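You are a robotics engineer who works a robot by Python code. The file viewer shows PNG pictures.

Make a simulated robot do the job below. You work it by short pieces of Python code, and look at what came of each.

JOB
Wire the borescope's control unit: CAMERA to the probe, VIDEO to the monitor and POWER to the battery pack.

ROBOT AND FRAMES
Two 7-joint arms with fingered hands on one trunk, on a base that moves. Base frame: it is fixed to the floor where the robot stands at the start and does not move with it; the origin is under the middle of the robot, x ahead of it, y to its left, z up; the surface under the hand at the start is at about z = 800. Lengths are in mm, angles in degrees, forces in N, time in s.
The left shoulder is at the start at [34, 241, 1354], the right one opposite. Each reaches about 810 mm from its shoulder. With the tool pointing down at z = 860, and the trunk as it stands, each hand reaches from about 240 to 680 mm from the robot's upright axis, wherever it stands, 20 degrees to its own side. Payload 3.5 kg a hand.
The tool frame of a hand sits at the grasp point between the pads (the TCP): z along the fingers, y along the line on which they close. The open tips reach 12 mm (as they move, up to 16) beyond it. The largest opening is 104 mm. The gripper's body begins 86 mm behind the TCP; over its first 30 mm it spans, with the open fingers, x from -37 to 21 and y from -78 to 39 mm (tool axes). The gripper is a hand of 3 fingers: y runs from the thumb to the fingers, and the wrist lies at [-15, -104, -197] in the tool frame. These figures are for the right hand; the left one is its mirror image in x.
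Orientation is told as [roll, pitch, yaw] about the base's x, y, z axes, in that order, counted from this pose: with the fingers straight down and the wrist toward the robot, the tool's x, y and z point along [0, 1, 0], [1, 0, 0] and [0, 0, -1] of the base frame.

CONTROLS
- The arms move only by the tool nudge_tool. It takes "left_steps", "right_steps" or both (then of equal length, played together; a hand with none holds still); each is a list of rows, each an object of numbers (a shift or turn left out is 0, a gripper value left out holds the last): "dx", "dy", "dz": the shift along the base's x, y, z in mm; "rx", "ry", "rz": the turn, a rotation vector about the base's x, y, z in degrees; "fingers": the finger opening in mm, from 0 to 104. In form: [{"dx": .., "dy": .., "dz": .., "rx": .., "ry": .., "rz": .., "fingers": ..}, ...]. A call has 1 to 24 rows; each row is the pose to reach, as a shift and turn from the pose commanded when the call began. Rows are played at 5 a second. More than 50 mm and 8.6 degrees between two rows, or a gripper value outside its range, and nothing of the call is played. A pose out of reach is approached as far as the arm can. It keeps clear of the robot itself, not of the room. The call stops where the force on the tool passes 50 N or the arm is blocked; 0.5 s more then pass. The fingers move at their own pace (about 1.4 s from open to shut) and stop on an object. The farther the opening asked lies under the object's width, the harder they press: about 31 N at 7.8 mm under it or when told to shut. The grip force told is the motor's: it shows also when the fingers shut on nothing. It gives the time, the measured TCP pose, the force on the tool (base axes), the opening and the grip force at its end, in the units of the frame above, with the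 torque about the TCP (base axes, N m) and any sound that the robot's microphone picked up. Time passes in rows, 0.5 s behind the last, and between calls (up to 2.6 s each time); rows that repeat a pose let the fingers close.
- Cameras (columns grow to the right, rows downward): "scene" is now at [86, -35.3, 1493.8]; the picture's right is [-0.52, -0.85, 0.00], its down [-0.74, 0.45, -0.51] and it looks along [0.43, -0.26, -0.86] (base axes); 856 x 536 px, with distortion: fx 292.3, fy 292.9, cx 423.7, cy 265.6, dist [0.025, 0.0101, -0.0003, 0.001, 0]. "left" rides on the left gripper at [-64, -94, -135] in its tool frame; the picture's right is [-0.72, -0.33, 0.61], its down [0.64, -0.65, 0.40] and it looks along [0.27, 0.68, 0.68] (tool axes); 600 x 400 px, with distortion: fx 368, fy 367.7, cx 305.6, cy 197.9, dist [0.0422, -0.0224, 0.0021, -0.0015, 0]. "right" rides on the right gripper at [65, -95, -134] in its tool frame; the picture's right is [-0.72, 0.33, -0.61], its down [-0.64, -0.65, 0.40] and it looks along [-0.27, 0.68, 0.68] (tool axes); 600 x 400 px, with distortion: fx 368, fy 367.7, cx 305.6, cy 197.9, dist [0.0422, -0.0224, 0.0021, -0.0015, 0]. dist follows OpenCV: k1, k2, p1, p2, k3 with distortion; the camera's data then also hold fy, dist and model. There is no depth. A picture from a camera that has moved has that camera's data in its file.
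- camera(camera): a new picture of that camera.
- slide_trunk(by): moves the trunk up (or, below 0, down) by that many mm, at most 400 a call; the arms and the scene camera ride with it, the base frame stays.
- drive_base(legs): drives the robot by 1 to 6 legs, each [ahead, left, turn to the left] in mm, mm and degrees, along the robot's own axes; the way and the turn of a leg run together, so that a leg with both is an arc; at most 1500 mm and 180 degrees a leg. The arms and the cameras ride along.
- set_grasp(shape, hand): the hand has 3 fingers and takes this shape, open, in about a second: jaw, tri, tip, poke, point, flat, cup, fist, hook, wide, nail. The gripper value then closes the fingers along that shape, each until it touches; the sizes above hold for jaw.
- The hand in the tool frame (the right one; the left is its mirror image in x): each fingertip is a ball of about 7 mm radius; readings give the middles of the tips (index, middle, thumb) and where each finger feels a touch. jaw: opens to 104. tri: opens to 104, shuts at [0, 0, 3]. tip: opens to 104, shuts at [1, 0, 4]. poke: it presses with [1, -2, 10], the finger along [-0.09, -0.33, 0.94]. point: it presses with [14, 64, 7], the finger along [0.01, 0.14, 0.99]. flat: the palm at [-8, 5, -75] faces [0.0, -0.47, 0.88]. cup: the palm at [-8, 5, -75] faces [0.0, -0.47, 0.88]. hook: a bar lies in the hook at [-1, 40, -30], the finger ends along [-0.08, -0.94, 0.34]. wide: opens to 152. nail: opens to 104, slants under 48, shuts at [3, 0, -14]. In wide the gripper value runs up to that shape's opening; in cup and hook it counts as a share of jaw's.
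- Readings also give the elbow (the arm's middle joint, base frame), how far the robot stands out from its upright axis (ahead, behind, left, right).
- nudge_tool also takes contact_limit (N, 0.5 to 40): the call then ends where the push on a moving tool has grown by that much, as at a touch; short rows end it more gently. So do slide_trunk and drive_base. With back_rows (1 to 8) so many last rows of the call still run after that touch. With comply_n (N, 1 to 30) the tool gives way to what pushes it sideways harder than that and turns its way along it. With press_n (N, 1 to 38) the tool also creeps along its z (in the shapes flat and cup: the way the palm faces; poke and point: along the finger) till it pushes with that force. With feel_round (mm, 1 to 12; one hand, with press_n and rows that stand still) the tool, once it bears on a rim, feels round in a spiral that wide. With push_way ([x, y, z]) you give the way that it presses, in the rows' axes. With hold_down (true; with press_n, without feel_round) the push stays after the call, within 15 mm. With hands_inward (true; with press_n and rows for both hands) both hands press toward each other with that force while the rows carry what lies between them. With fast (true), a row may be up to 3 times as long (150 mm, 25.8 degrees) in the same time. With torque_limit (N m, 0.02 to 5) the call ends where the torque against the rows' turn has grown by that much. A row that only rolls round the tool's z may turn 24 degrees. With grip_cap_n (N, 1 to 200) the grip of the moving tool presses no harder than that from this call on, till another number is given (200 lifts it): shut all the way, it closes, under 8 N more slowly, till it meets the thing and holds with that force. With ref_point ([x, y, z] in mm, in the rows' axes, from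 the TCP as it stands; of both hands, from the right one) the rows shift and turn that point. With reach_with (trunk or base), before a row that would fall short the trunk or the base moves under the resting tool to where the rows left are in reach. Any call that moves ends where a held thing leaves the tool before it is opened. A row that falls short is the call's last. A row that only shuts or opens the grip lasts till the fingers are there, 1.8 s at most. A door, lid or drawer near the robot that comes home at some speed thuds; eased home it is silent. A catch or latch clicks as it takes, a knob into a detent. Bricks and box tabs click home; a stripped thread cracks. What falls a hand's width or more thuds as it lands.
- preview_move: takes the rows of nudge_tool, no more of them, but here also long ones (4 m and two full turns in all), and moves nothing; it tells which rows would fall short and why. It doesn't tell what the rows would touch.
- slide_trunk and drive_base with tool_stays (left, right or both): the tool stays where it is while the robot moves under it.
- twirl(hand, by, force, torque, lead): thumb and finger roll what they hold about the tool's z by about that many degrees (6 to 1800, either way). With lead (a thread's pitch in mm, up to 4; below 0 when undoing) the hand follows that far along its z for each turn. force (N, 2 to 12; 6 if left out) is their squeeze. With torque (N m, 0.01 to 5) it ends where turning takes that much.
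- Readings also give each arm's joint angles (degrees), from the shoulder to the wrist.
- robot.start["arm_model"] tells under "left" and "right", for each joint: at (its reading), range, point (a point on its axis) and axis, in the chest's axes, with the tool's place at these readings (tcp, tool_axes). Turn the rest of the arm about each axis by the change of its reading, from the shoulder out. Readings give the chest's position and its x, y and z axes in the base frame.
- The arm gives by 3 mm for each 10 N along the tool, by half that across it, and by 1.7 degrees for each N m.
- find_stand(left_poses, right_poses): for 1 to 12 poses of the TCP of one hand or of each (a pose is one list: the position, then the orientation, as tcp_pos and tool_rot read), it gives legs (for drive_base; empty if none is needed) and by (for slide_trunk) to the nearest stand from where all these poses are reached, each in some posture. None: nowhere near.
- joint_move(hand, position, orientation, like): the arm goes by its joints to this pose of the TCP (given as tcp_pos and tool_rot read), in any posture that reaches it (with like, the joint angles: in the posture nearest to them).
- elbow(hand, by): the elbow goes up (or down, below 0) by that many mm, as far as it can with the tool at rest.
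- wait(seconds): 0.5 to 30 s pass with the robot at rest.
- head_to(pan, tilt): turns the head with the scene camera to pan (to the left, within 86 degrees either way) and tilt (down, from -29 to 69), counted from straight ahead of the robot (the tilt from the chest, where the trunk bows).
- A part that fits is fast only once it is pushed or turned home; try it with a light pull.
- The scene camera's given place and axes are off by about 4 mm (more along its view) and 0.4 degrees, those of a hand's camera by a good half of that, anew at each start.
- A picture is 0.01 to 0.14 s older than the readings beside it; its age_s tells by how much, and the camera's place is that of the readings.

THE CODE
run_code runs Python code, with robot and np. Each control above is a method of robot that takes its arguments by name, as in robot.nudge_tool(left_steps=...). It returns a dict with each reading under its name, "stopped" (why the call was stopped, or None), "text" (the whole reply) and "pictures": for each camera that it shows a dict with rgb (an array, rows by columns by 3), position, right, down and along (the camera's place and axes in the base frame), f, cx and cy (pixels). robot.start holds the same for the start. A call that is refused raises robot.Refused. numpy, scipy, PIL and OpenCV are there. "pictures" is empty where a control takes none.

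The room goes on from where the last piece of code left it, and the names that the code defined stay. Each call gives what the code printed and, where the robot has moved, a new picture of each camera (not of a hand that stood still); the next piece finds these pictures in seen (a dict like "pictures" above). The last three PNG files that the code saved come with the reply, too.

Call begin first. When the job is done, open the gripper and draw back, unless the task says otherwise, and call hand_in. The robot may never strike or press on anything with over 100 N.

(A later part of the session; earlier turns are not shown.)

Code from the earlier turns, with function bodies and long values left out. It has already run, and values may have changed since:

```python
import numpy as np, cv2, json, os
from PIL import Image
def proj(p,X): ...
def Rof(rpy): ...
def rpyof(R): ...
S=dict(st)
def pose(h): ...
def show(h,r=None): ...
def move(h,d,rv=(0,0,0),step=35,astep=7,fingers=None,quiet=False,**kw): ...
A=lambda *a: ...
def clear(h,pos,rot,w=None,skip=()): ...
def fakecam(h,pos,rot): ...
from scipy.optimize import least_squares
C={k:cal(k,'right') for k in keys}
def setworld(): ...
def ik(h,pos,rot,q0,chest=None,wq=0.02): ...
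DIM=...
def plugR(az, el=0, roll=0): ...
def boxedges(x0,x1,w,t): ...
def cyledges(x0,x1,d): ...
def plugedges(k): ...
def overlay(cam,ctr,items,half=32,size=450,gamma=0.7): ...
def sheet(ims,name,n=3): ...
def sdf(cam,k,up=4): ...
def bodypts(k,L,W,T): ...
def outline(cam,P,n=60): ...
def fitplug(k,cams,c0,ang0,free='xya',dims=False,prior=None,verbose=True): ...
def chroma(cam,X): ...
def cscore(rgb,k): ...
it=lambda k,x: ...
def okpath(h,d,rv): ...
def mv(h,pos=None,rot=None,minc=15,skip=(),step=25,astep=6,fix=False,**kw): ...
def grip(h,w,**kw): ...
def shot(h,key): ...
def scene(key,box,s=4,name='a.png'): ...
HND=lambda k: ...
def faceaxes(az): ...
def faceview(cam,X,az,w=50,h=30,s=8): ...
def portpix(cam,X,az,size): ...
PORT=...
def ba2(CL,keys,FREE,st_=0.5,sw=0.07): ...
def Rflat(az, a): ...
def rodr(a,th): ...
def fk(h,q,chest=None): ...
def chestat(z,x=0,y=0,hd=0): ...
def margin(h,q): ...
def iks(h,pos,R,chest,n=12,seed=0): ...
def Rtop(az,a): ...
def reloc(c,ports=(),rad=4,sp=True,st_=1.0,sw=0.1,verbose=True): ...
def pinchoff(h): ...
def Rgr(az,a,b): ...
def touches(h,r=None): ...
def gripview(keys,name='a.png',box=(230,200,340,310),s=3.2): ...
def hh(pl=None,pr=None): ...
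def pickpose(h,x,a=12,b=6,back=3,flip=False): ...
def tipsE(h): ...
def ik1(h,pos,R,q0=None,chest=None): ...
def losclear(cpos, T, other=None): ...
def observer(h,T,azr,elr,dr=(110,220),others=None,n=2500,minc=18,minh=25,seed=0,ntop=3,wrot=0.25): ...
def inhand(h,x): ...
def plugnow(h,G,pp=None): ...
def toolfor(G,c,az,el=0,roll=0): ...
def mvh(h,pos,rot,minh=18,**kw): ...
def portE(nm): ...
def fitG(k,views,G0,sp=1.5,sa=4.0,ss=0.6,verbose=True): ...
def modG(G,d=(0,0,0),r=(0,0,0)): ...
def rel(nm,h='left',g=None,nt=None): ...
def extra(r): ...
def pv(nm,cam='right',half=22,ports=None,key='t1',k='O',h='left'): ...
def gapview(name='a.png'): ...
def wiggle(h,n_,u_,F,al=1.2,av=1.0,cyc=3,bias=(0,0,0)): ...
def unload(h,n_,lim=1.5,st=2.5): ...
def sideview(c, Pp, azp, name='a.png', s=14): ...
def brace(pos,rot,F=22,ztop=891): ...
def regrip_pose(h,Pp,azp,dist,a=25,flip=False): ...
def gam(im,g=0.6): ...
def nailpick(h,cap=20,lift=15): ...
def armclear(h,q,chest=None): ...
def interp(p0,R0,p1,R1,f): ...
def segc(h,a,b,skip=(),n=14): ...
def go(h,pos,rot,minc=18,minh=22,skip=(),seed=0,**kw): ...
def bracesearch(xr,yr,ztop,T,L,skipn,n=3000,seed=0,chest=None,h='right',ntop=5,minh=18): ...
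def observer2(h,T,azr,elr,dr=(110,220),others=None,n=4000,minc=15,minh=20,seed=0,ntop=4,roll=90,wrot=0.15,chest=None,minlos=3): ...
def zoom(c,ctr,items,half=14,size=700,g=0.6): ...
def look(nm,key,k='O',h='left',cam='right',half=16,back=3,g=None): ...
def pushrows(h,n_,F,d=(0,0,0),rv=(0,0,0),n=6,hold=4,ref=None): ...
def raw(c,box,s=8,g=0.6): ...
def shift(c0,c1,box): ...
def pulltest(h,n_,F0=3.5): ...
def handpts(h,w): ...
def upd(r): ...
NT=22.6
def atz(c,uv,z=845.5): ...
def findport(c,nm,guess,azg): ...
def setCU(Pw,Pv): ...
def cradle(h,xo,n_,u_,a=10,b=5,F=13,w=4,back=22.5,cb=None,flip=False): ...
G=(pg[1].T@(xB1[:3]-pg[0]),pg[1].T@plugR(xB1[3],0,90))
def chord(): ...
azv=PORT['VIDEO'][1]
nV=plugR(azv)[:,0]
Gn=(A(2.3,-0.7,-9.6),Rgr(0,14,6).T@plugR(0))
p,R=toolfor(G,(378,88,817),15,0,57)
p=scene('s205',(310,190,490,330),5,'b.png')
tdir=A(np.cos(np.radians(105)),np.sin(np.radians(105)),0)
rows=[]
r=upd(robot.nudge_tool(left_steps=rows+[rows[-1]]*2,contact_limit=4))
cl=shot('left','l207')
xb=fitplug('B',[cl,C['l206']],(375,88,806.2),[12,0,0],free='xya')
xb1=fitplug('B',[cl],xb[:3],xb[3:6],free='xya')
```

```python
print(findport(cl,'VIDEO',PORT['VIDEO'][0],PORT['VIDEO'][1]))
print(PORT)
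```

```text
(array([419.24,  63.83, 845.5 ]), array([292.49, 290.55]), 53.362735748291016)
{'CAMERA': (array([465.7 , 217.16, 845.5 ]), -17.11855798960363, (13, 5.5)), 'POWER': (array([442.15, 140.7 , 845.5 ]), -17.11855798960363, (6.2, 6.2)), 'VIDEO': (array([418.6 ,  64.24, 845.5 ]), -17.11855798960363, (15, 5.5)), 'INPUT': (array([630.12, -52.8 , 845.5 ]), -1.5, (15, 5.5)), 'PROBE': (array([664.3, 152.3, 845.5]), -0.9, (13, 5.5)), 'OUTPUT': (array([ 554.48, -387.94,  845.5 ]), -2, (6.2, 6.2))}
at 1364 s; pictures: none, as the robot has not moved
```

```python
Pv=PORT['VIDEO'][0]
pk=pickpose('left',xb1,14,6,6); print(pk[0],rpyof(pk[1]),clear('left',*pk,32))
ins=toolfor(Gn,Pv-14*nV,azv)
ob=observer2('right',Pv-3*nV,(azv+66,azv+76),(-35,-5),dr=(110,200),others=[ins,pk,(ins[0]+A(-20,0,50),ins[1])],n=5000,minc=18,minh=25)
```

```text
[373.72  91.82 793.7 ] [ 14.07  -5.82 -78.15] {'table': -3.7, 'cu': 23.3, 'mon': 241.8, 'screen': 315.1, 'probe': 275.3, 'rod': 328.2, 'bat': 399.9}
30 candidates
tcp [477. -46. 842.] rpy [ -5. -27.  38.] az/el/d 54 -21 182 uv [92. 45.] cl 26.8 hh 77.4 q [ 46.  26. -55.  91.  20. -33.  23.]
tcp [477. -45. 848.] rpy [ -8. -45.  40.] az/el/d 53 -7 184 uv [83. 58.] cl 26.6 hh 77.7 q [ 32.  22. -43.  89.   5. -12.  20.]
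tcp [469. -41. 856.] rpy [ -5. -31.  37.] az/el/d 50 -22 186 uv [88. 87.] cl 24.9 hh 74.1 q [ 42.  26. -52.  95.  12. -33.  27.]
tcp [478. -42. 866.] rpy [-22. -38.  50.] az/el/d 52 -13 183 uv [97. 48.] cl 23.6 hh 64.1 q [ 37.  24. -49.  95.  -1. -24.  21.]
at 1364 s; pictures: none, as the robot has not moved
```

```python
def evalobs(pos,rot,T,others=()):
    R=Rof(rot) if np.ndim(rot)==1 else rot; c=fakecam('right',pos,R); w=np.array(T)-c['position']; d=np.linalg.norm(w)
    q,e=ik1('right',np.array(pos,float),R)
    print(np.round(pos),'cam',np.round(c['position']),'uv',proj(c,T)[0].round(),'az',round(np.degrees(np.arctan2(w[1],w[0]))),'el',round(np.degrees(np.arcsin(w[2]/d))),'d',round(d),'cl',min(clear('right',pos,R).values()),'hh',[hh(o,(np.array(pos,float),R)) for o in others],'ik',round(e,1),round(margin('right',q)))
evalobs(A(509,138,934),[-45,-28,81.5],PORT['CAMERA'][0])
for pos in (A(462,-15,934),A(470,-15,930),A(475,-5,925)):
    evalobs(pos,[-45,-28,81.5],Pv,[ins,pk,(ins[0]+A(-20,0,50),ins[1])])
ob=observer2('right',Pv-3*nV,(azv+66,azv+77),(-45,-20),dr=(100,190),others=[ins,pk,(ins[0]+A(-20,0,50),ins[1])],n=12000,minc=18,minh=25,ntop=6,wrot=0.05,seed=1)
```

```text
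[509. 138. 934.] cam [354.  53. 932.] uv [ 89. 118.] az 56 el -24 d 217 cl 29.9 hh [] ik 0.0 26
[462. -15. 934.] cam [ 307. -100.  932.] uv [ 89. 118.] az 56 el -24 d 217 cl 34.1 hh [48.4, 94.5, 40.4] ik 0.0 42
[470. -15. 930.] cam [ 315. -100.  928.] uv [ 89. 103.] az 58 el -23 d 211 cl 29.6 hh [50.1, 96.5, 42.0] ik 0.0 44
[475.  -5. 925.] cam [320. -90. 923.] uv [ 91. 106.] az 57 el -23 d 199 cl 23.5 hh [42.0, 89.8, 34.4] ik 0.0 47
26 candidates
tcp [463. -46. 838.] rpy [ 9. -9. 21.] az/el/d 55 -42 179 uv [ 52. 104.] cl 25.3 hh 53.4 q [ 49.  19. -49.  88.  29. -58.  30.]
tcp [473. -51. 840.] rpy [ 1. -8. 29.] az/el/d 58 -40 179 uv [56. 57.] cl 24.0 hh 56.0 q [ 52.  19. -51.  86.  31. -58.  21.]
tcp [463. -54. 843.] rpy [-1. -8. 30.] az/el/d 54 -39 184 uv [87. 46.] cl 28.2 hh 57.7 q [ 53.  21. -53.  90.  29. -60.  23.]
tcp [472. -53. 853.] rpy [ -3. -20.  30.] az/el/d 52 -32 184 uv [51. 64.] cl 32.0 hh 62.9 q [ 48.  24. -53.  94.  19. -49.  28.]
tcp [463. -39. 839.] rpy [11. -7. 19.] az/el/d 56 -45 177 uv [ 53. 133.] cl 22.1 hh 50.5 q [ 50.  19. -50.  87.  31. -58.  33.]
tcp [484. -42. 851.] rpy [ -4. -24.  34.] az/el/d 54 -30 175 uv [48. 66.] cl 20.4 hh 59.9 q [ 49.  24. -55.  91.  19. -41.  26.]
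at 1364 s; pictures: none, as the robot has not moved
```

```python
go('right',A(472,-10,928),[-45,-28,81.5],contact_limit=5)
mvh('left',pk[0]+A(0,0,22),pk[1],step=10,fix=True)
cl=shot('left','l208'); cr=shot('right','r208')
xb=fitplug('B',[cl,cr],xb1[:3],xb1[3:6],free='xya')
for c in (cl,cr): fitplug('B',[c],xb1[:3],xb1[3:6],free='xya')
print(findport(cr,'VIDEO',PORT['VIDEO'][0],PORT['VIDEO'][1]))
sheet([overlay(c,xb[:3],it('B',xb)) for c in (cl,cr)],'a.png',2)
```

```text
right t 1375.9 pos [470.1, -9.1, 927.4] rot [-44.8, -27.7, 81.6] F [-0.1, 0.2, -0.1] M [0.02, -0.01, -0.01] w 0.0 g 0.0 stop None
   q [47.8, 27.5, -54.0, 99.2, 32.2, -24.8, -24.5] {'cu': 26.7}
left t 1378.9 pos [374.5, 93.6, 815.6] rot [13.9, -5.9, -77.8] F [0.2, 0.3, -0.4] M [-0.02, -0.01, 0.04] w 32.1 g 0.2 stop None
   q [48.1, 37.9, -57.0, 101.0, 63.3, -50.3, -35.0] {'table': 18.3, 'cu': 23.3}
B c [372.54  94.31 806.2 ] az,el,roll [12.05  0.    0.  ] dims [27.  20.  11.5] med|r| 0.01
B c [372.54  94.31 806.2 ] az,el,roll [12.05  0.    0.  ] dims [27.  20.  11.5] med|r| 0.96
B c [373.24  94.23 806.2 ] az,el,roll [13.31  0.    0.  ] dims [27.  20.  11.5] med|r| 0.0
(array([419.24,  64.11, 845.5 ]), array([ 88.76, 115.31]), 20.82624053955078)
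at 1380 s; pictures: scene, right, left, a.png
```

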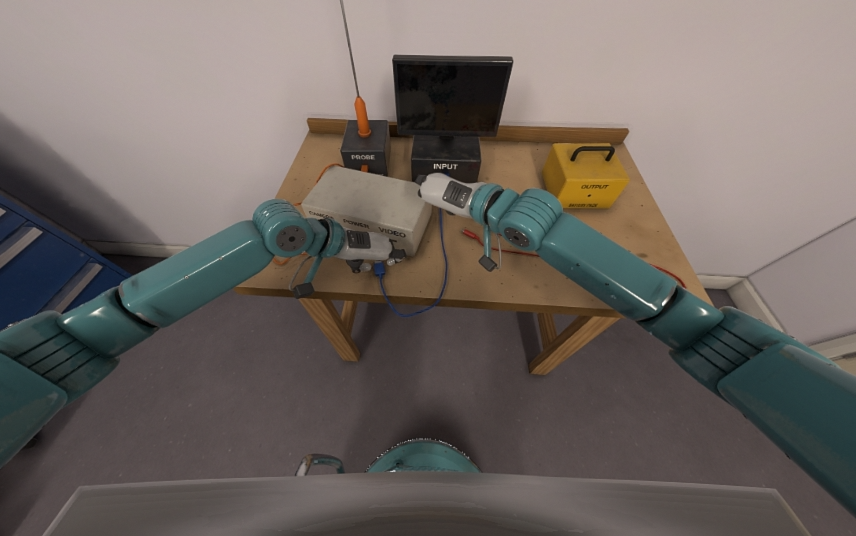

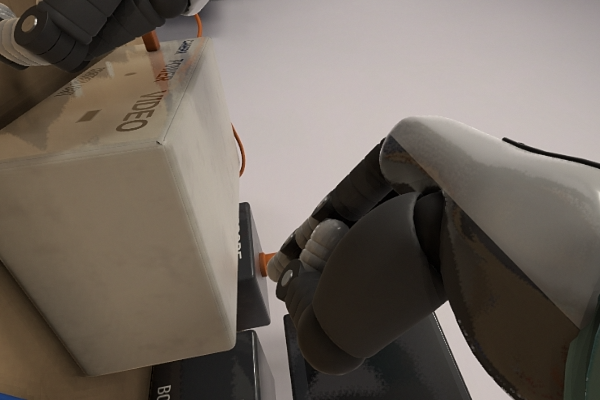

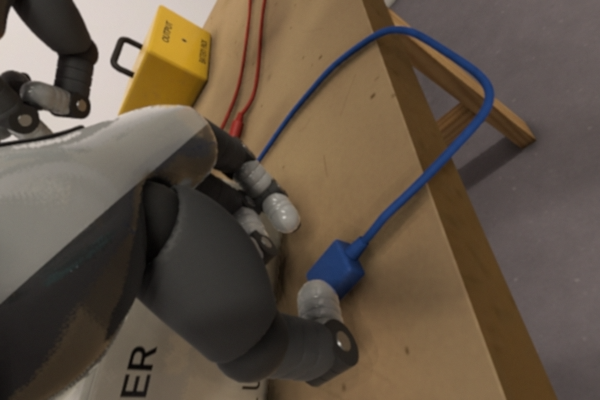

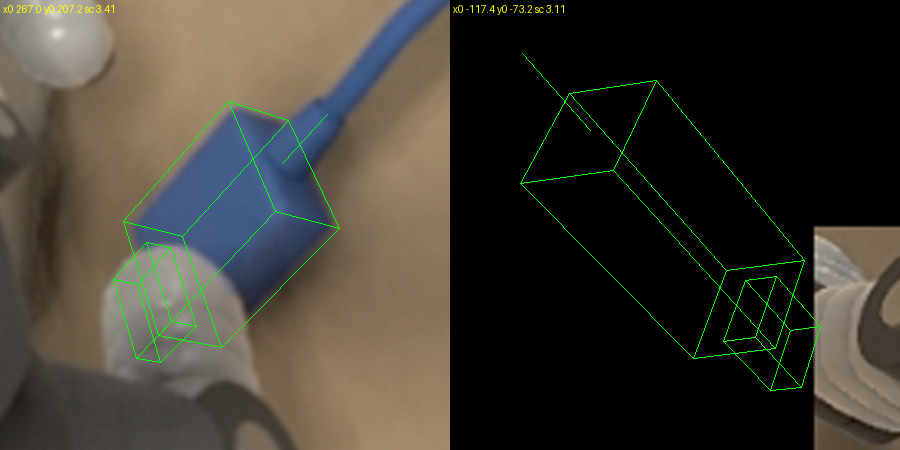

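```python
PORT['VIDEO']=(A(419.2,64.0,845.5),PORT['VIDEO'][1],PORT['VIDEO'][2]); Pv=PORT['VIDEO'][0]
upd(robot.wait(seconds=0.5)); show('left')
mvh('left',pk[0]+A(0,0,18),pk[1],step=3,minc=5,fix=True)
pg=nailpick('left',cap=26,lift=25)
G=(A(2.3,-0.7,-9.6),pg[1].T@plugR(xb1[3])); print(pg[0],rpyof(pg[1]),pg[1].T@(xb1[:3]-pg[0]))
cl=shot('left','l209'); cr=shot('right','r209'); x=plugnow('left',G); print(x)
sheet([overlay(c,x[:3],it('B',x)) for c in (cl,cr)],'a.png',2)
```

```text
left t 1380.4 pos [374.5, 93.3, 815.6] rot [13.9, -5.9, -77.8] F [0.0, -0.7, 0.2] M [0.01, 0.05, 0.02] w 32.1 g 0.2 stop None
left t 1382.2 pos [372.5, 93.2, 812.1] rot [14.4, -5.9, -78.4] F [-0.8, 0.0, 0.2] M [0.04, -0.04, 0.01] w 32.1 g 0.0 stop None
   q [47.6, 37.9, -57.2, 100.7, 63.3, -49.3, -36.2] {'table': 14.3, 'cu': 22.8}
left t 1384.5 pos [373.6, 92.3, 796.4] rot [14.4, -6.1, -77.9] F [-0.4, 0.2, 0.1] M [0.02, 0.02, -0.01] w 32.4 g 0.0 stop stopped in row 9 (left hand): the force on the tool changed by as much as was asked; the commanded pose now lies on the row's line, as far along as the tool got
[None, None, [-5.7, -27.1, -7.2]] [None, None, array([360.7, 117.7, 799. ])]
left t 1386.2 pos [372.9, 91.8, 795.6] rot [14.5, -6.0, -77.8] F [-1.4, 1.5, 2.6] M [0.05, 0.02, -0.02] w 16.5 g 5.3 stop None
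   tips [[-2.9, 14.6, -13.2], [8.0, -3.9, -53.8], [-1.6, -17.2, -15.2]] [[-3.4, 9.8, -12.8], None, [0.3, -11.3, -9.7]]
[array([368.4,  82.1, 808.1]), None, array([368.2, 103.3, 803.8])]
left t 1386.9 pos [372.9, 91.6, 796.1] rot [14.5, -6.0, -77.9] F [-0.2, 0.8, 3.8] M [0.09, 0.01, -0.05] w 14.9 g 26.1 stop None
   tips [[-2.9, 14.6, -13.2], [8.1, -3.3, -57.2], [-3.1, -17.0, -14.9]] [[1.5, 9.9, -8.7], None, [0.8, -10.9, -7.5]]
[array([374.1,  82.7, 805.9]), None, array([369.4, 102.7, 802.4])]
left t 1388.3 pos [373.4, 92.2, 818.8] rot [14.4, -6.0, -77.9] F [0.2, -1.1, 0.9] M [0.01, -0.01, -0.01] w 14.4 g 25.5 stop None
[[-2.6, 13.4, -13.4], [7.7, -2.3, -59.3], [-2.4, -16.9, -13.6]] [[1.0, 9.4, -8.5], None, [0.5, -12.0, -8.4]]
[372.9  91.6 796.1] [ 14.5  -6.  -77.9] [ 3.44 -1.43 -9.76]
[372.98  93.86 828.54  13.3   -0.1    0.  ]
at 1391 s; pictures: scene, left, a.png
```

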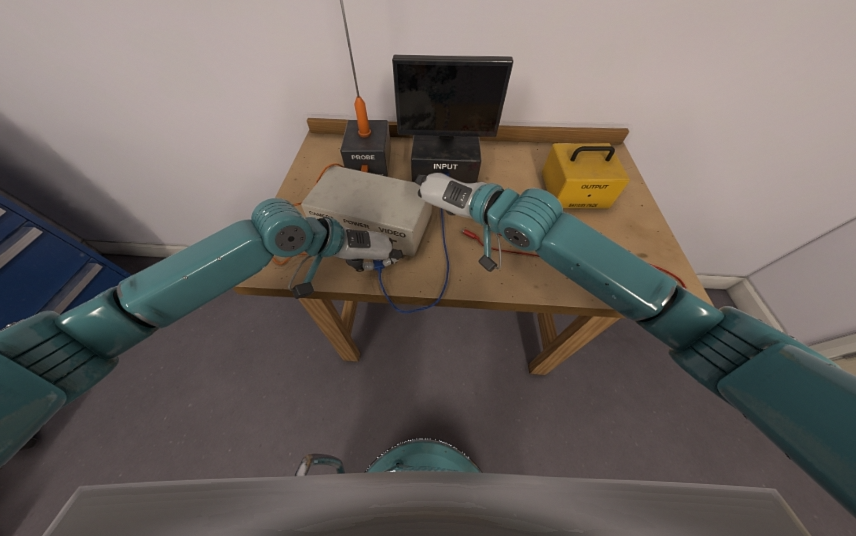

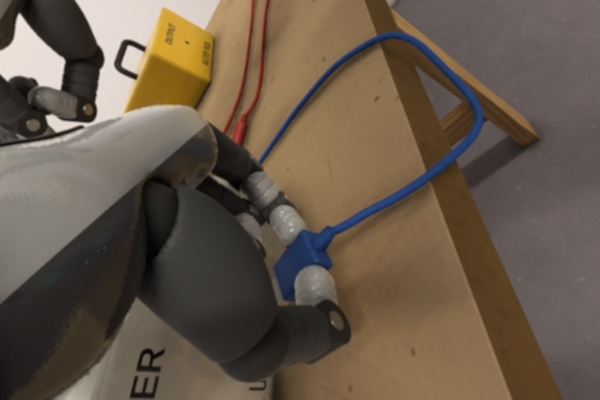

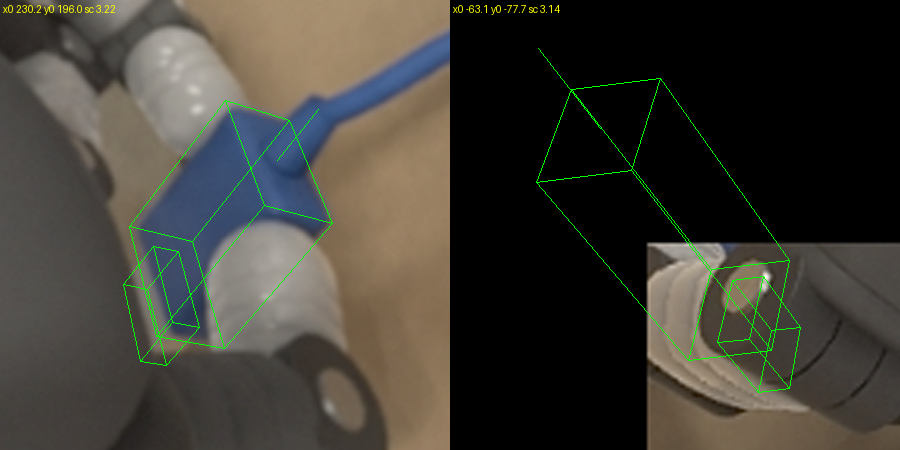

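```python
nV,uV,_=faceaxes(azv)
mvh('left',*toolfor(G,Pv-(NT+22)*nV,azv),step=8,astep=4,minc=8,contact_limit=3)
mvh('left',*toolfor(G,Pv-(NT+7)*nV,azv),step=4,astep=4,skip=('cu',),contact_limit=3,fix=True)
cl=shot('left','l210'); cr=shot('right','r210'); x=plugnow('left',G); rel('VIDEO'); print(S['left_touch'],S['left_fingertips'],S['left_gripper_force'])
sheet([overlay(c,Pv-16*nV,it('B',x)+portE('VIDEO'),half=30,size=750) for c in (cl,cr)],'a.png',2)
sheet([overlay(c,Pv-16*nV,[],half=30,size=750) for c in (cl,cr)],'b.png',2)
```

```text
left t 1393.3 pos [375.5, 75.9, 836.1] rot [14.5, -6.2, -108.3] F [-0.2, 0.5, 0.1] M [0.03, -0.04, -0.01] w 14.3 g 25.6 stop None
   q [57.2, 31.0, -57.3, 84.9, 91.4, -65.7, -76.7] {'table': 22.2, 'cu': 23.8}
left t 1395.4 pos [390.8, 70.7, 836.4] rot [14.5, -6.2, -108.3] F [-0.5, -0.5, 0.1] M [-0.04, 0.0, -0.02] w 13.7 g 25.8 stop None
   q [58.8, 28.4, -57.2, 80.1, 91.7, -66.6, -78.7] {'table': 39.2}
   tip in/left/up [-6.53 -0.25  0.74] daz,el,roll [ 0.03 -0.   -0.2 ] F in/left/up [ 1.32 -0.54  0.1 ]
[[0.7, 9.7, -8.9], None, [2.1, -11.2, -8.8]] [[-2.1, 14.4, -11.9], [7.7, -2.3, -59.3], [-0.7, -16.1, -15.1]] 26.1
at 1396 s; pictures: scene, left, a.png, b.png
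```

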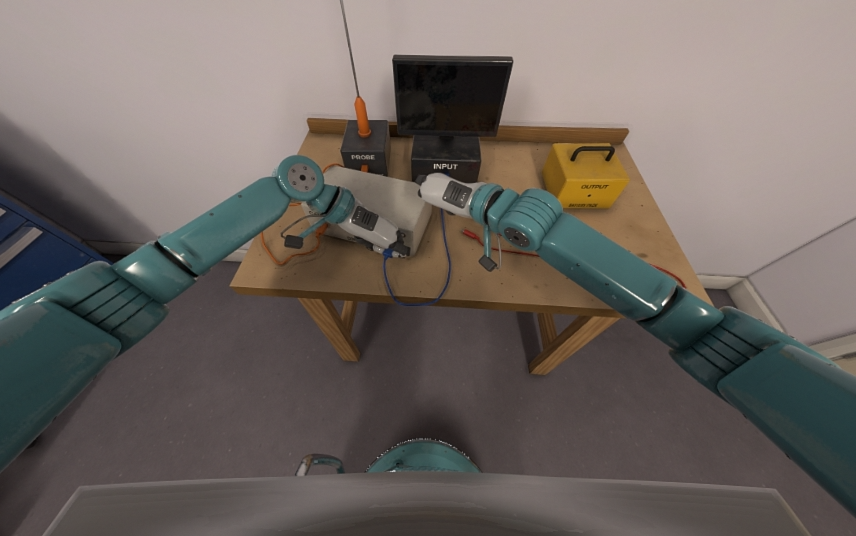

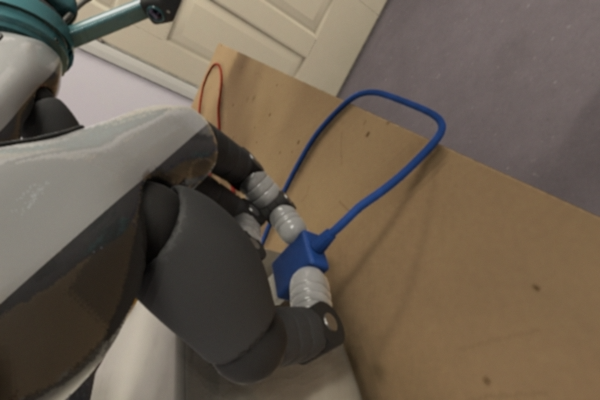

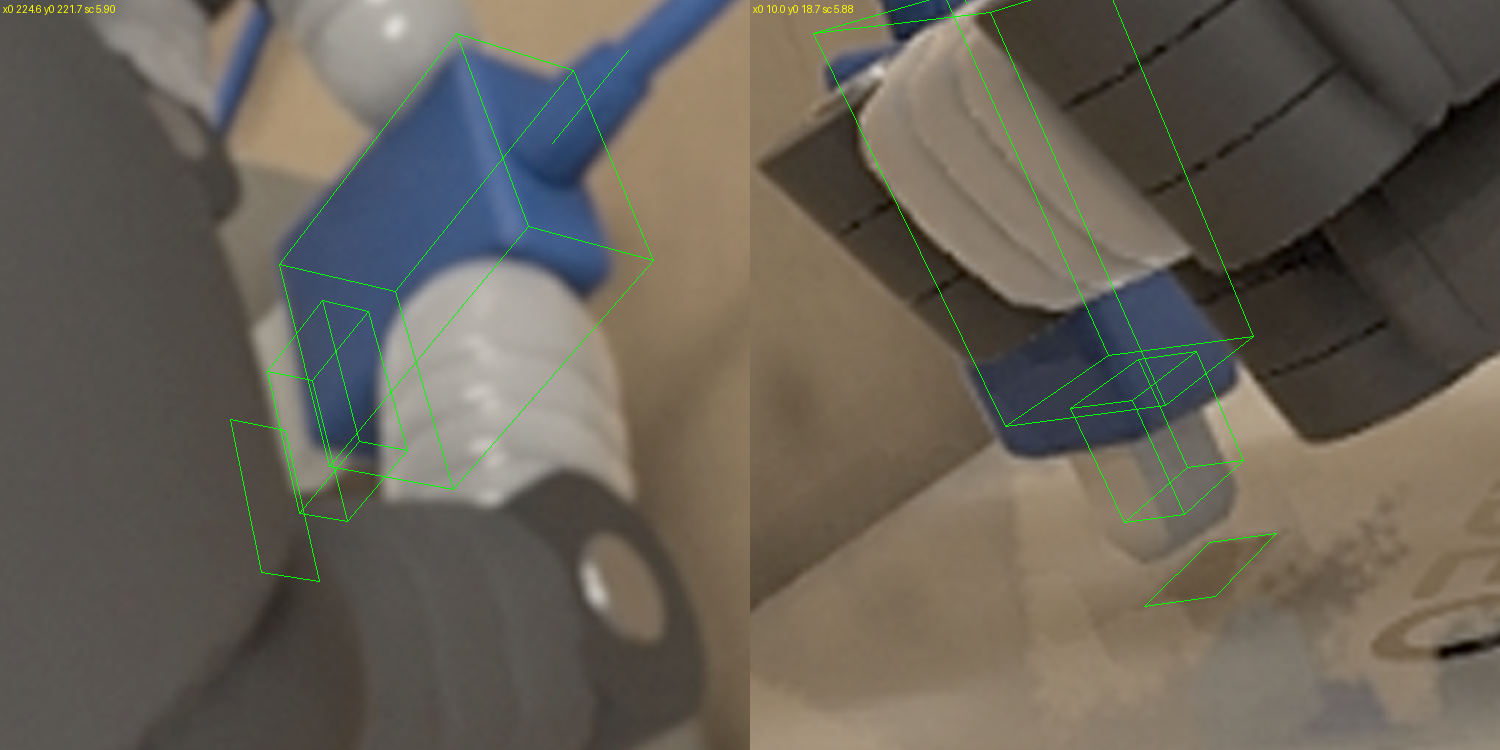

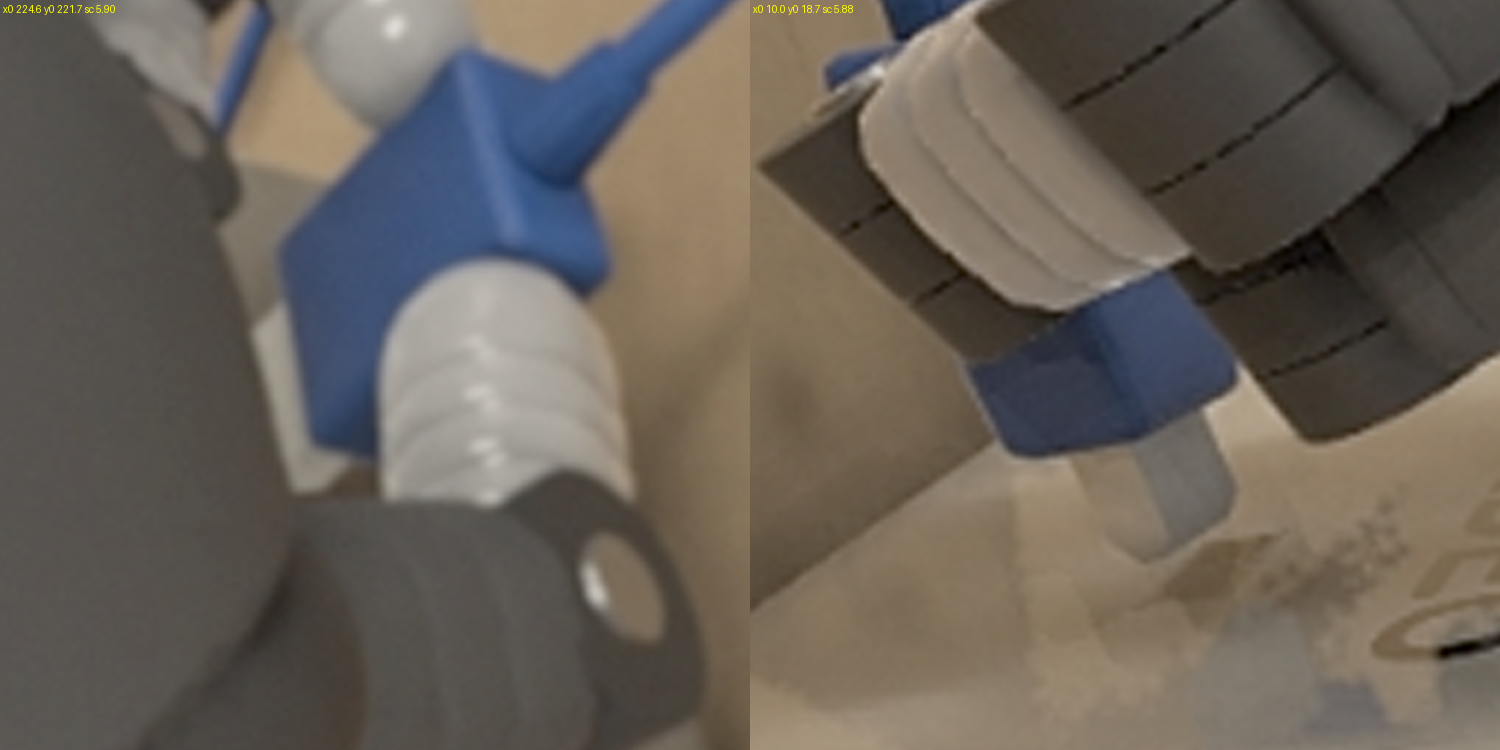

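```python
print(DIM['B'])
def cornerfit(obs,x0,prior=(0.02,0.02)):
    def res(x):
        R=plugR(*x[3:6]); r=[]
        for cam,P,uv in obs: r.append(proj(cam,R@np.array(P,float)+x[:3])[0]-uv)
        return np.r_[np.concatenate(r),prior[0]*(x[:3]-x0[:3]),prior[1]*(x[3:]-x0[3:])]
    o=least_squares(res,x0,loss='soft_l1'); print('res',o.fun[:-6].reshape(-1,2).round(1).tolist()); return o.x
Lp=lambda u,v:A(224.6+u/5.90-0.5,221.7+v/5.90-0.5); Rp=lambda u,v:A(10.0+(u-750)/5.88-0.5,18.7+v/5.88-0.5)
a,b,c_=13.1,9.6,5.35
obs=[(cl,(-a,-b,c_),Lp(462,50)),(cl,(-a,b,c_),Lp(515,245)),(cl,(-a,b,-c_),Lp(610,275)),(cl,(a,-b,c_),Lp(278,255)),(cl,(a,b,c_),Lp(312,443)),
     (cr,(a,-b,c_),Rp(1143,440)),(cr,(a,-b,-c_),Rp(1010,458)),(cr,(a,b,c_),Rp(1240,378)),
     (cl,(22.5,-7,2.3),Lp(252,330)),(cl,(22.5,7,2.3),Lp(292,492)),(cr,(22.5,-7,2.3),Rp(1172,552)),(cr,(22.5,7,2.3),Rp(1238,500))]
xf=cornerfit(obs,x); print(x,xf)
G2=inhand('left',xf); rel('VIDEO',g=G2); print(G2[0])
sheet([overlay(c,Pv-16*nV,it('B',xf)+portE('VIDEO'),half=30,size=750) for c in (cl,cr)],'a.png',2)
```

```text
{'L': 27, 'W': 20, 'T': 11.5, 'nl': 9, 'nw': 14, 'nt': 4.5}
res [[-0.4, -0.5], [-0.1, -0.5], [2.9, -0.1], [0.3, -1.1], [0.6, 0.7], [0.6, -1.1], [-2.2, -0.3], [0.3, 0.6], [0.5, 2.9], [-2.3, -0.1], [0.2, 0.4], [0.4, 1.5]]
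[391.29  72.33 846.24 -17.09  -0.    -0.2 ] [392.56  69.28 845.54 -21.32   1.25   0.05]
   tip in/left/up [-4.48 -4.45  0.54] daz,el,roll [-4.21  1.25  0.05] F in/left/up [ 1.32 -0.54  0.1 ]
[ 4.16  1.7  -8.13]
at 1396 s; pictures: a.png
```

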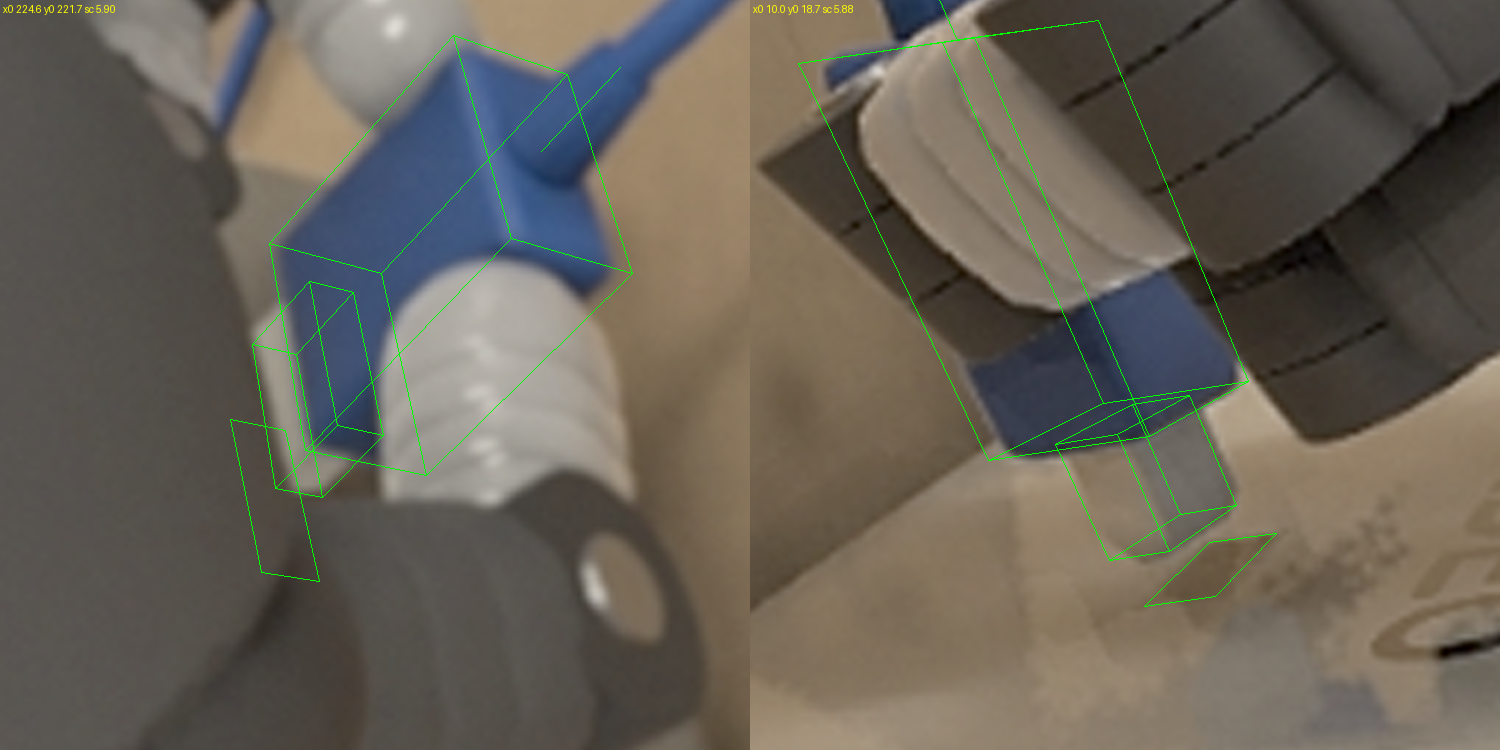

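```python
G=(A(3.6,0.2,-8.7),G2[1])
mvh('left',*toolfor(G,Pv-(NT+2.0)*nV,azv),step=2,astep=2,skip=('cu',),contact_limit=3,fix=True)
cl=shot('left','l211'); cr=shot('right','r211'); x=plugnow('left',G); rel('VIDEO'); print(S['left_touch'],S['left_fingertips'],S['left_gripper_force'])
sheet([overlay(cl,Pv-18*nV,it('B',x)+portE('VIDEO'),half=28,size=700),overlay(cr,Pv-4*nV,it('B',x)+portE('VIDEO'),half=16,size=700),overlay(cr,Pv-4*nV,[],half=16,size=700)],'a.png',3)
```

```text
left t 1398.5 pos [394.1, 70.7, 835.9] rot [13.4, -6.3, -103.9] F [1.0, -0.2, 0.8] M [0.0, -0.01, 0.0] w 13.0 g 25.7 stop None
   q [58.4, 28.8, -57.1, 81.1, 89.9, -64.8, -73.8] {'table': 39.7}
   tip in/left/up [-2.45 -1.09  0.53] daz,el,roll [-0.02  0.16 -0.1 ] F in/left/up [ 1.01 -0.21 -0.8 ]
[[0.4, 10.4, -9.6], None, [-1.0, -11.6, -7.8]] [[-3.1, 14.2, -12.8], [7.7, -2.3, -59.3], [-4.4, -17.2, -13.7]] 26.2
at 1400 s; pictures: scene, left
```

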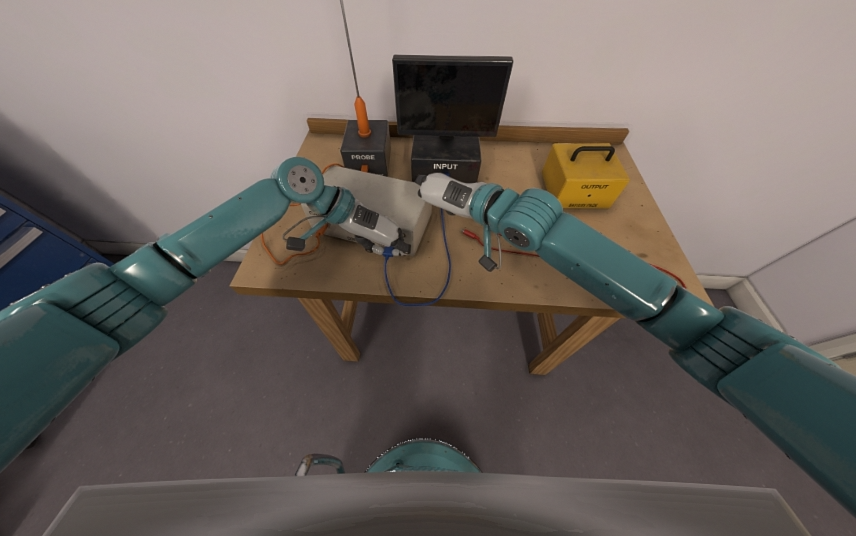

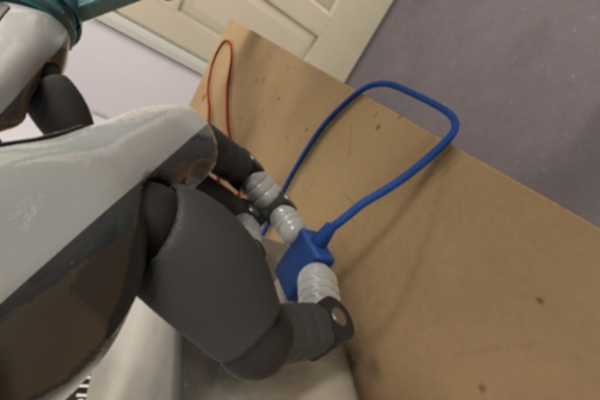

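```python
sheet([overlay(cl,Pv-18*nV,it('B',x)+portE('VIDEO'),half=28,size=600),overlay(cr,Pv-4*nV,it('B',x)+portE('VIDEO'),half=16,size=600),overlay(cl,Pv-18*nV,[],half=28,size=600),overlay(cr,Pv-4*nV,[],half=16,size=600)],'b.png',2)
for i in range(3):
    r=upd(robot.wait(seconds=0.5)); print(r['left_touch'],r['left_fingertips'],r['left_width'],r['left_tcp_pos'])
```

```text
[[0.0, 9.7, -9.8], None, [-1.1, -10.5, -7.5]] [[-3.1, 14.2, -12.8], [7.7, -2.3, -59.3], [-4.4, -17.2, -13.7]] 12.9 [393.2, 69.9, 836.7]
[[-0.2, 9.6, -9.4], None, [-0.6, -10.3, -8.7]] [[-3.1, 14.2, -12.8], [7.7, -2.3, -59.3], [-4.4, -17.2, -13.7]] 12.9 [393.3, 69.9, 836.7]
[[-0.3, 9.4, -9.6], None, [-0.5, -10.8, -8.2]] [[-3.1, 14.2, -12.8], [7.7, -2.3, -59.3], [-4.4, -17.2, -13.7]] 12.9 [393.3, 69.9, 836.7]
at 1401 s; pictures: scene, b.png
```

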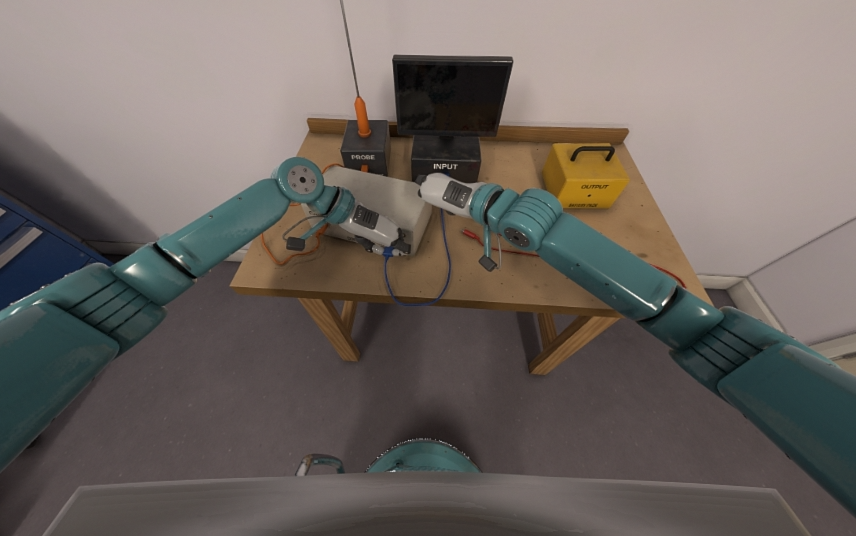

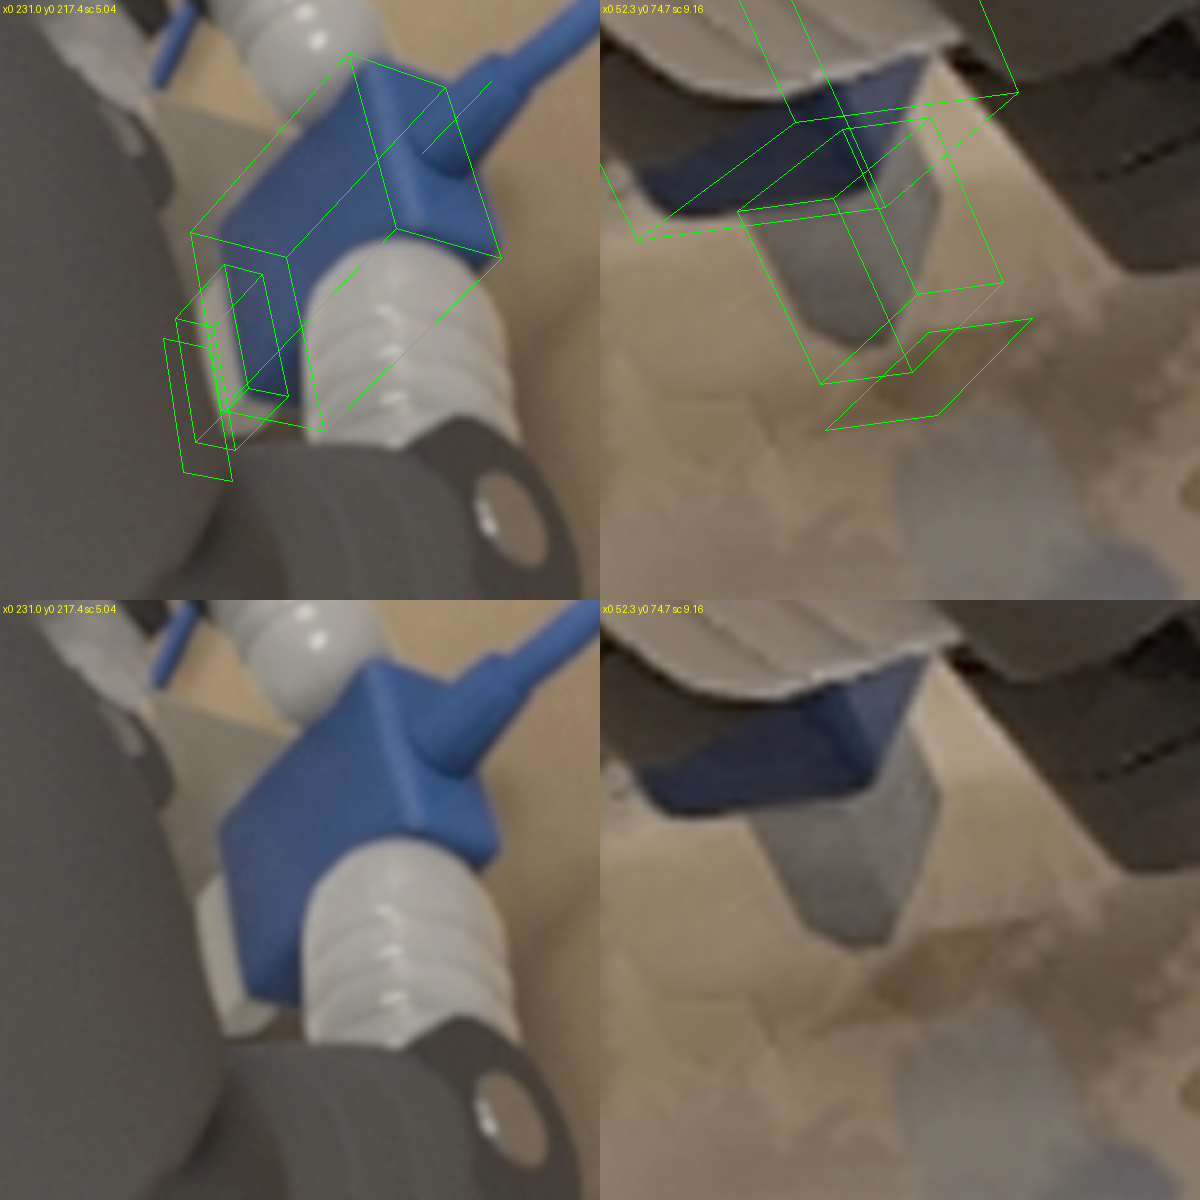

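```python
Lp=lambda u,v:A(231.0+u/5.04,217.4+v/5.04); Rp=lambda u,v:A(52.3+(u-600)/9.16,74.7+v/9.16)
a,b,c_=13.1,9.6,5.35
obs=[(cl,(-a,-b,c_),Lp(372,58)),(cl,(-a,b,c_),Lp(415,225)),(cl,(-a,b,-c_),Lp(498,255)),(cl,(a,-b,c_),Lp(218,228)),(cl,(a,b,c_),Lp(247,395)),
     (cr,(a,-b,c_),Rp(872,192)),(cr,(a,-b,-c_),Rp(665,215)),(cr,(a,b,c_),Rp(932,52)),
     (cl,(22.5,-7,2.3),Lp(197,300)),(cl,(22.5,7,2.3),Lp(226,435)),(cr,(22.5,-7,2.3),Rp(892,342)),(cr,(22.5,7,2.3),Rp(942,195))]
xf=cornerfit(obs,x); print(x,xf)
pp=(np.array(cl['state']['left_tcp_pos']),Rof(cl['state']['left_tool_rot'])) if 'state' in cl else pose('left')
G2=(pp[1].T@(xf[:3]-pp[0]),pp[1].T@plugR(*xf[3:])); print(pp[0],G2[0]); rel('VIDEO',g=G2)
sheet([overlay(cl,Pv-18*nV,it('B',xf)+portE('VIDEO'),half=28,size=600),overlay(cr,Pv-4*nV,it('B',xf)+portE('VIDEO'),half=16,size=600)],'a.png',2)
```

```text
res [[-2.2, -0.8], [0.9, 0.1], [3.4, -1.8], [-1.7, -0.1], [0.8, 1.2], [-1.9, -2.9], [-5.3, -2.0], [3.4, 1.3], [-1.3, 2.1], [-1.5, 0.3], [-0.8, 0.2], [2.1, 7.0]]
[394.94  70.34 845.96 -17.14   0.16  -0.1 ] [393.4   70.82 845.15 -17.51  -0.84  -3.65]
[393.3  69.9 836.7] [ 1.85  0.01 -8.3 ]
   tip in/left/up [-4.07 -1.23 -0.68] daz,el,roll [-0.39 -0.84 -3.65] F in/left/up [-0.01 -0.63  0.9 ]
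at 1401 s; pictures: a.png
```

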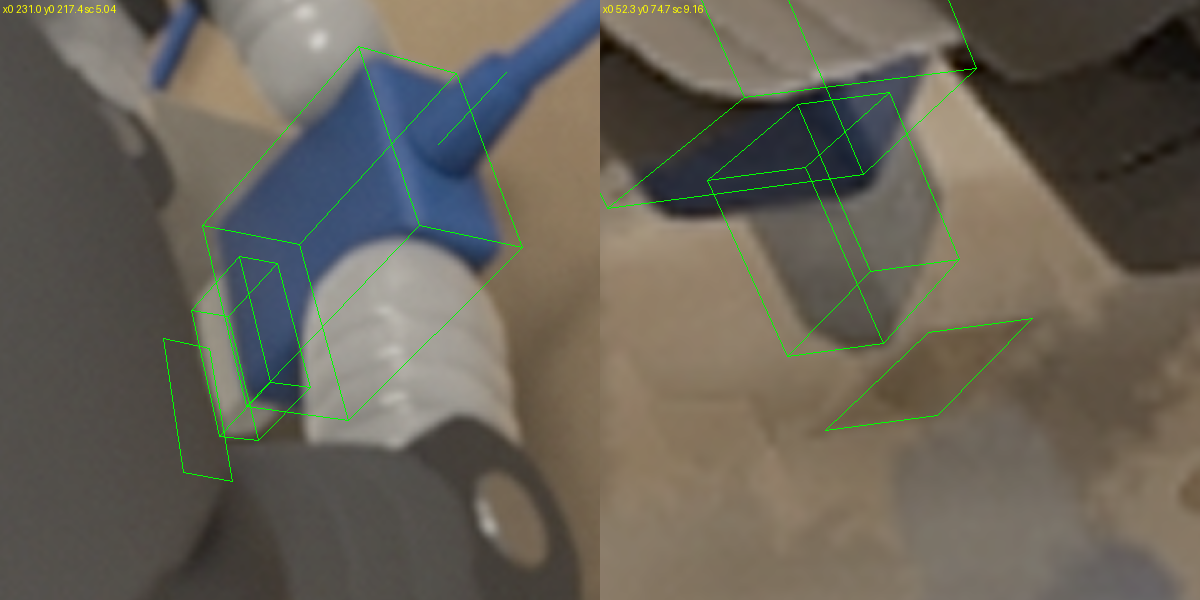

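```python
def cornerfit2(obs,x0,camoff=1.0):
    cams=[]; 
    for o in obs:
        if not any(o[0] is c for c in cams): cams.append(o[0])
    def res(v):
        x=v[:6]; R=plugR(*x[3:6]); r=[]
        for cam,P,uv in obs:
            P=np.array(P,float); P=P-np.sign(P)*(v[8] if abs(P[0])<15 else v[9])
            r.append(proj(cam,R@P+x[:3])[0]-uv+(v[6:8] if cam is cams[-1] else 0))
        return np.r_[np.concatenate(r),v[6:8]*camoff,v[8:]*0.3]
    o=least_squares(res,np.r_[x0,0,0,0,0]); print('res',o.fun[:-4].reshape(-1,2).round(1).tolist(),'off',o.x[6:]); return o.x[:6]
xf=cornerfit2(obs,x); print(xf)
G2=(pp[1].T@(xf[:3]-pp[0]),pp[1].T@plugR(*xf[3:])); print(G2[0]); rel('VIDEO',g=G2)
sheet([overlay(cl,Pv-18*nV,it('B',xf)+portE('VIDEO'),half=28,size=600),overlay(cr,Pv-4*nV,it('B',xf)+portE('VIDEO'),half=16,size=600)],'a.png',2)
```

```text
res [[-1.5, 1.1], [1.5, -0.8], [1.4, -2.3], [-1.7, 0.9], [1.0, -0.3], [-1.5, -3.1], [-1.8, -1.4], [2.7, 0.5], [-0.5, 4.0], [-1.1, -1.9], [-0.4, -1.5], [1.0, 6.0]] off [ 0.02 -0.49  0.5   1.  ]
[393.98  70.18 844.96 -15.69   2.06  -3.68]
[ 2.49  0.47 -7.9 ]
   tip in/left/up [-3.34 -0.95  0.27] daz,el,roll [ 1.43  2.06 -3.68] F in/left/up [-0.01 -0.63  0.9 ]
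at 1401 s; pictures: a.png
```

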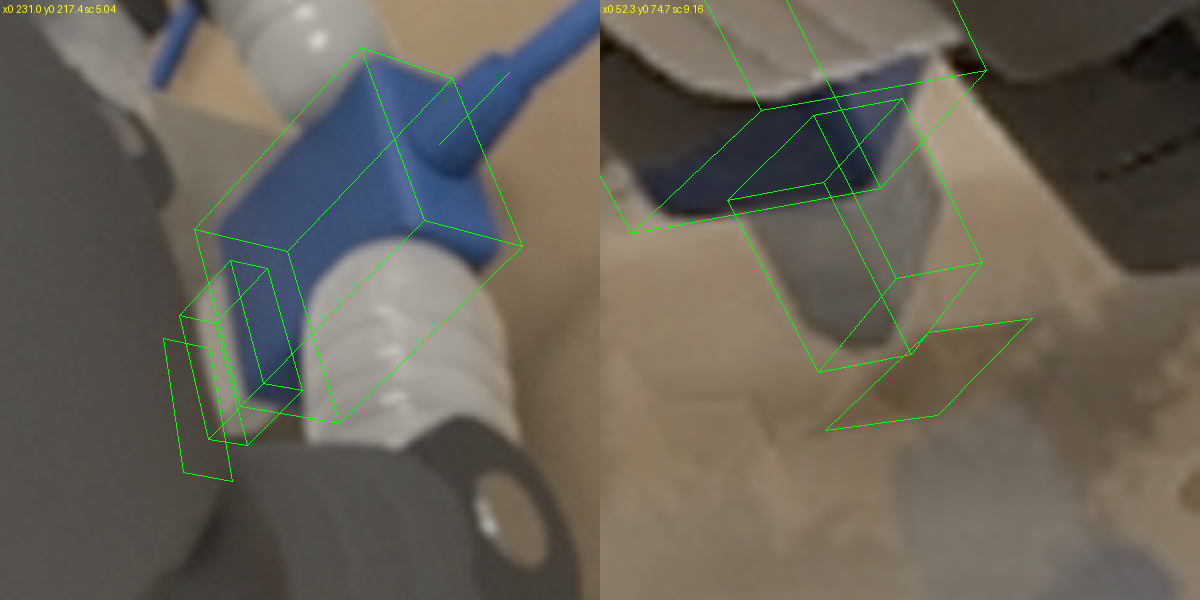

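```python
cl2=shot('left','l212'); cr2=shot('right','r212'); cl3=shot('left','l213'); cr3=shot('right','r213')
print(S['left_fingertips'],S['left_width'],S['left_tcp_pos'])
sheet([raw(c,(260,215,350,315),5) for c in (C['l210'],cl,cl2,cl3)]+[raw(c,(35,45,125,145),5) for c in (C['r210'],cr,cr2,cr3)],'a.png',4)
```

```text
[[-3.2, 15.3, -13.4], [7.7, -2.3, -59.3], [-1.7, -16.9, -13.8]] 12.8 [393.3, 69.9, 836.7]
at 1403 s; pictures: scene, a.png
```

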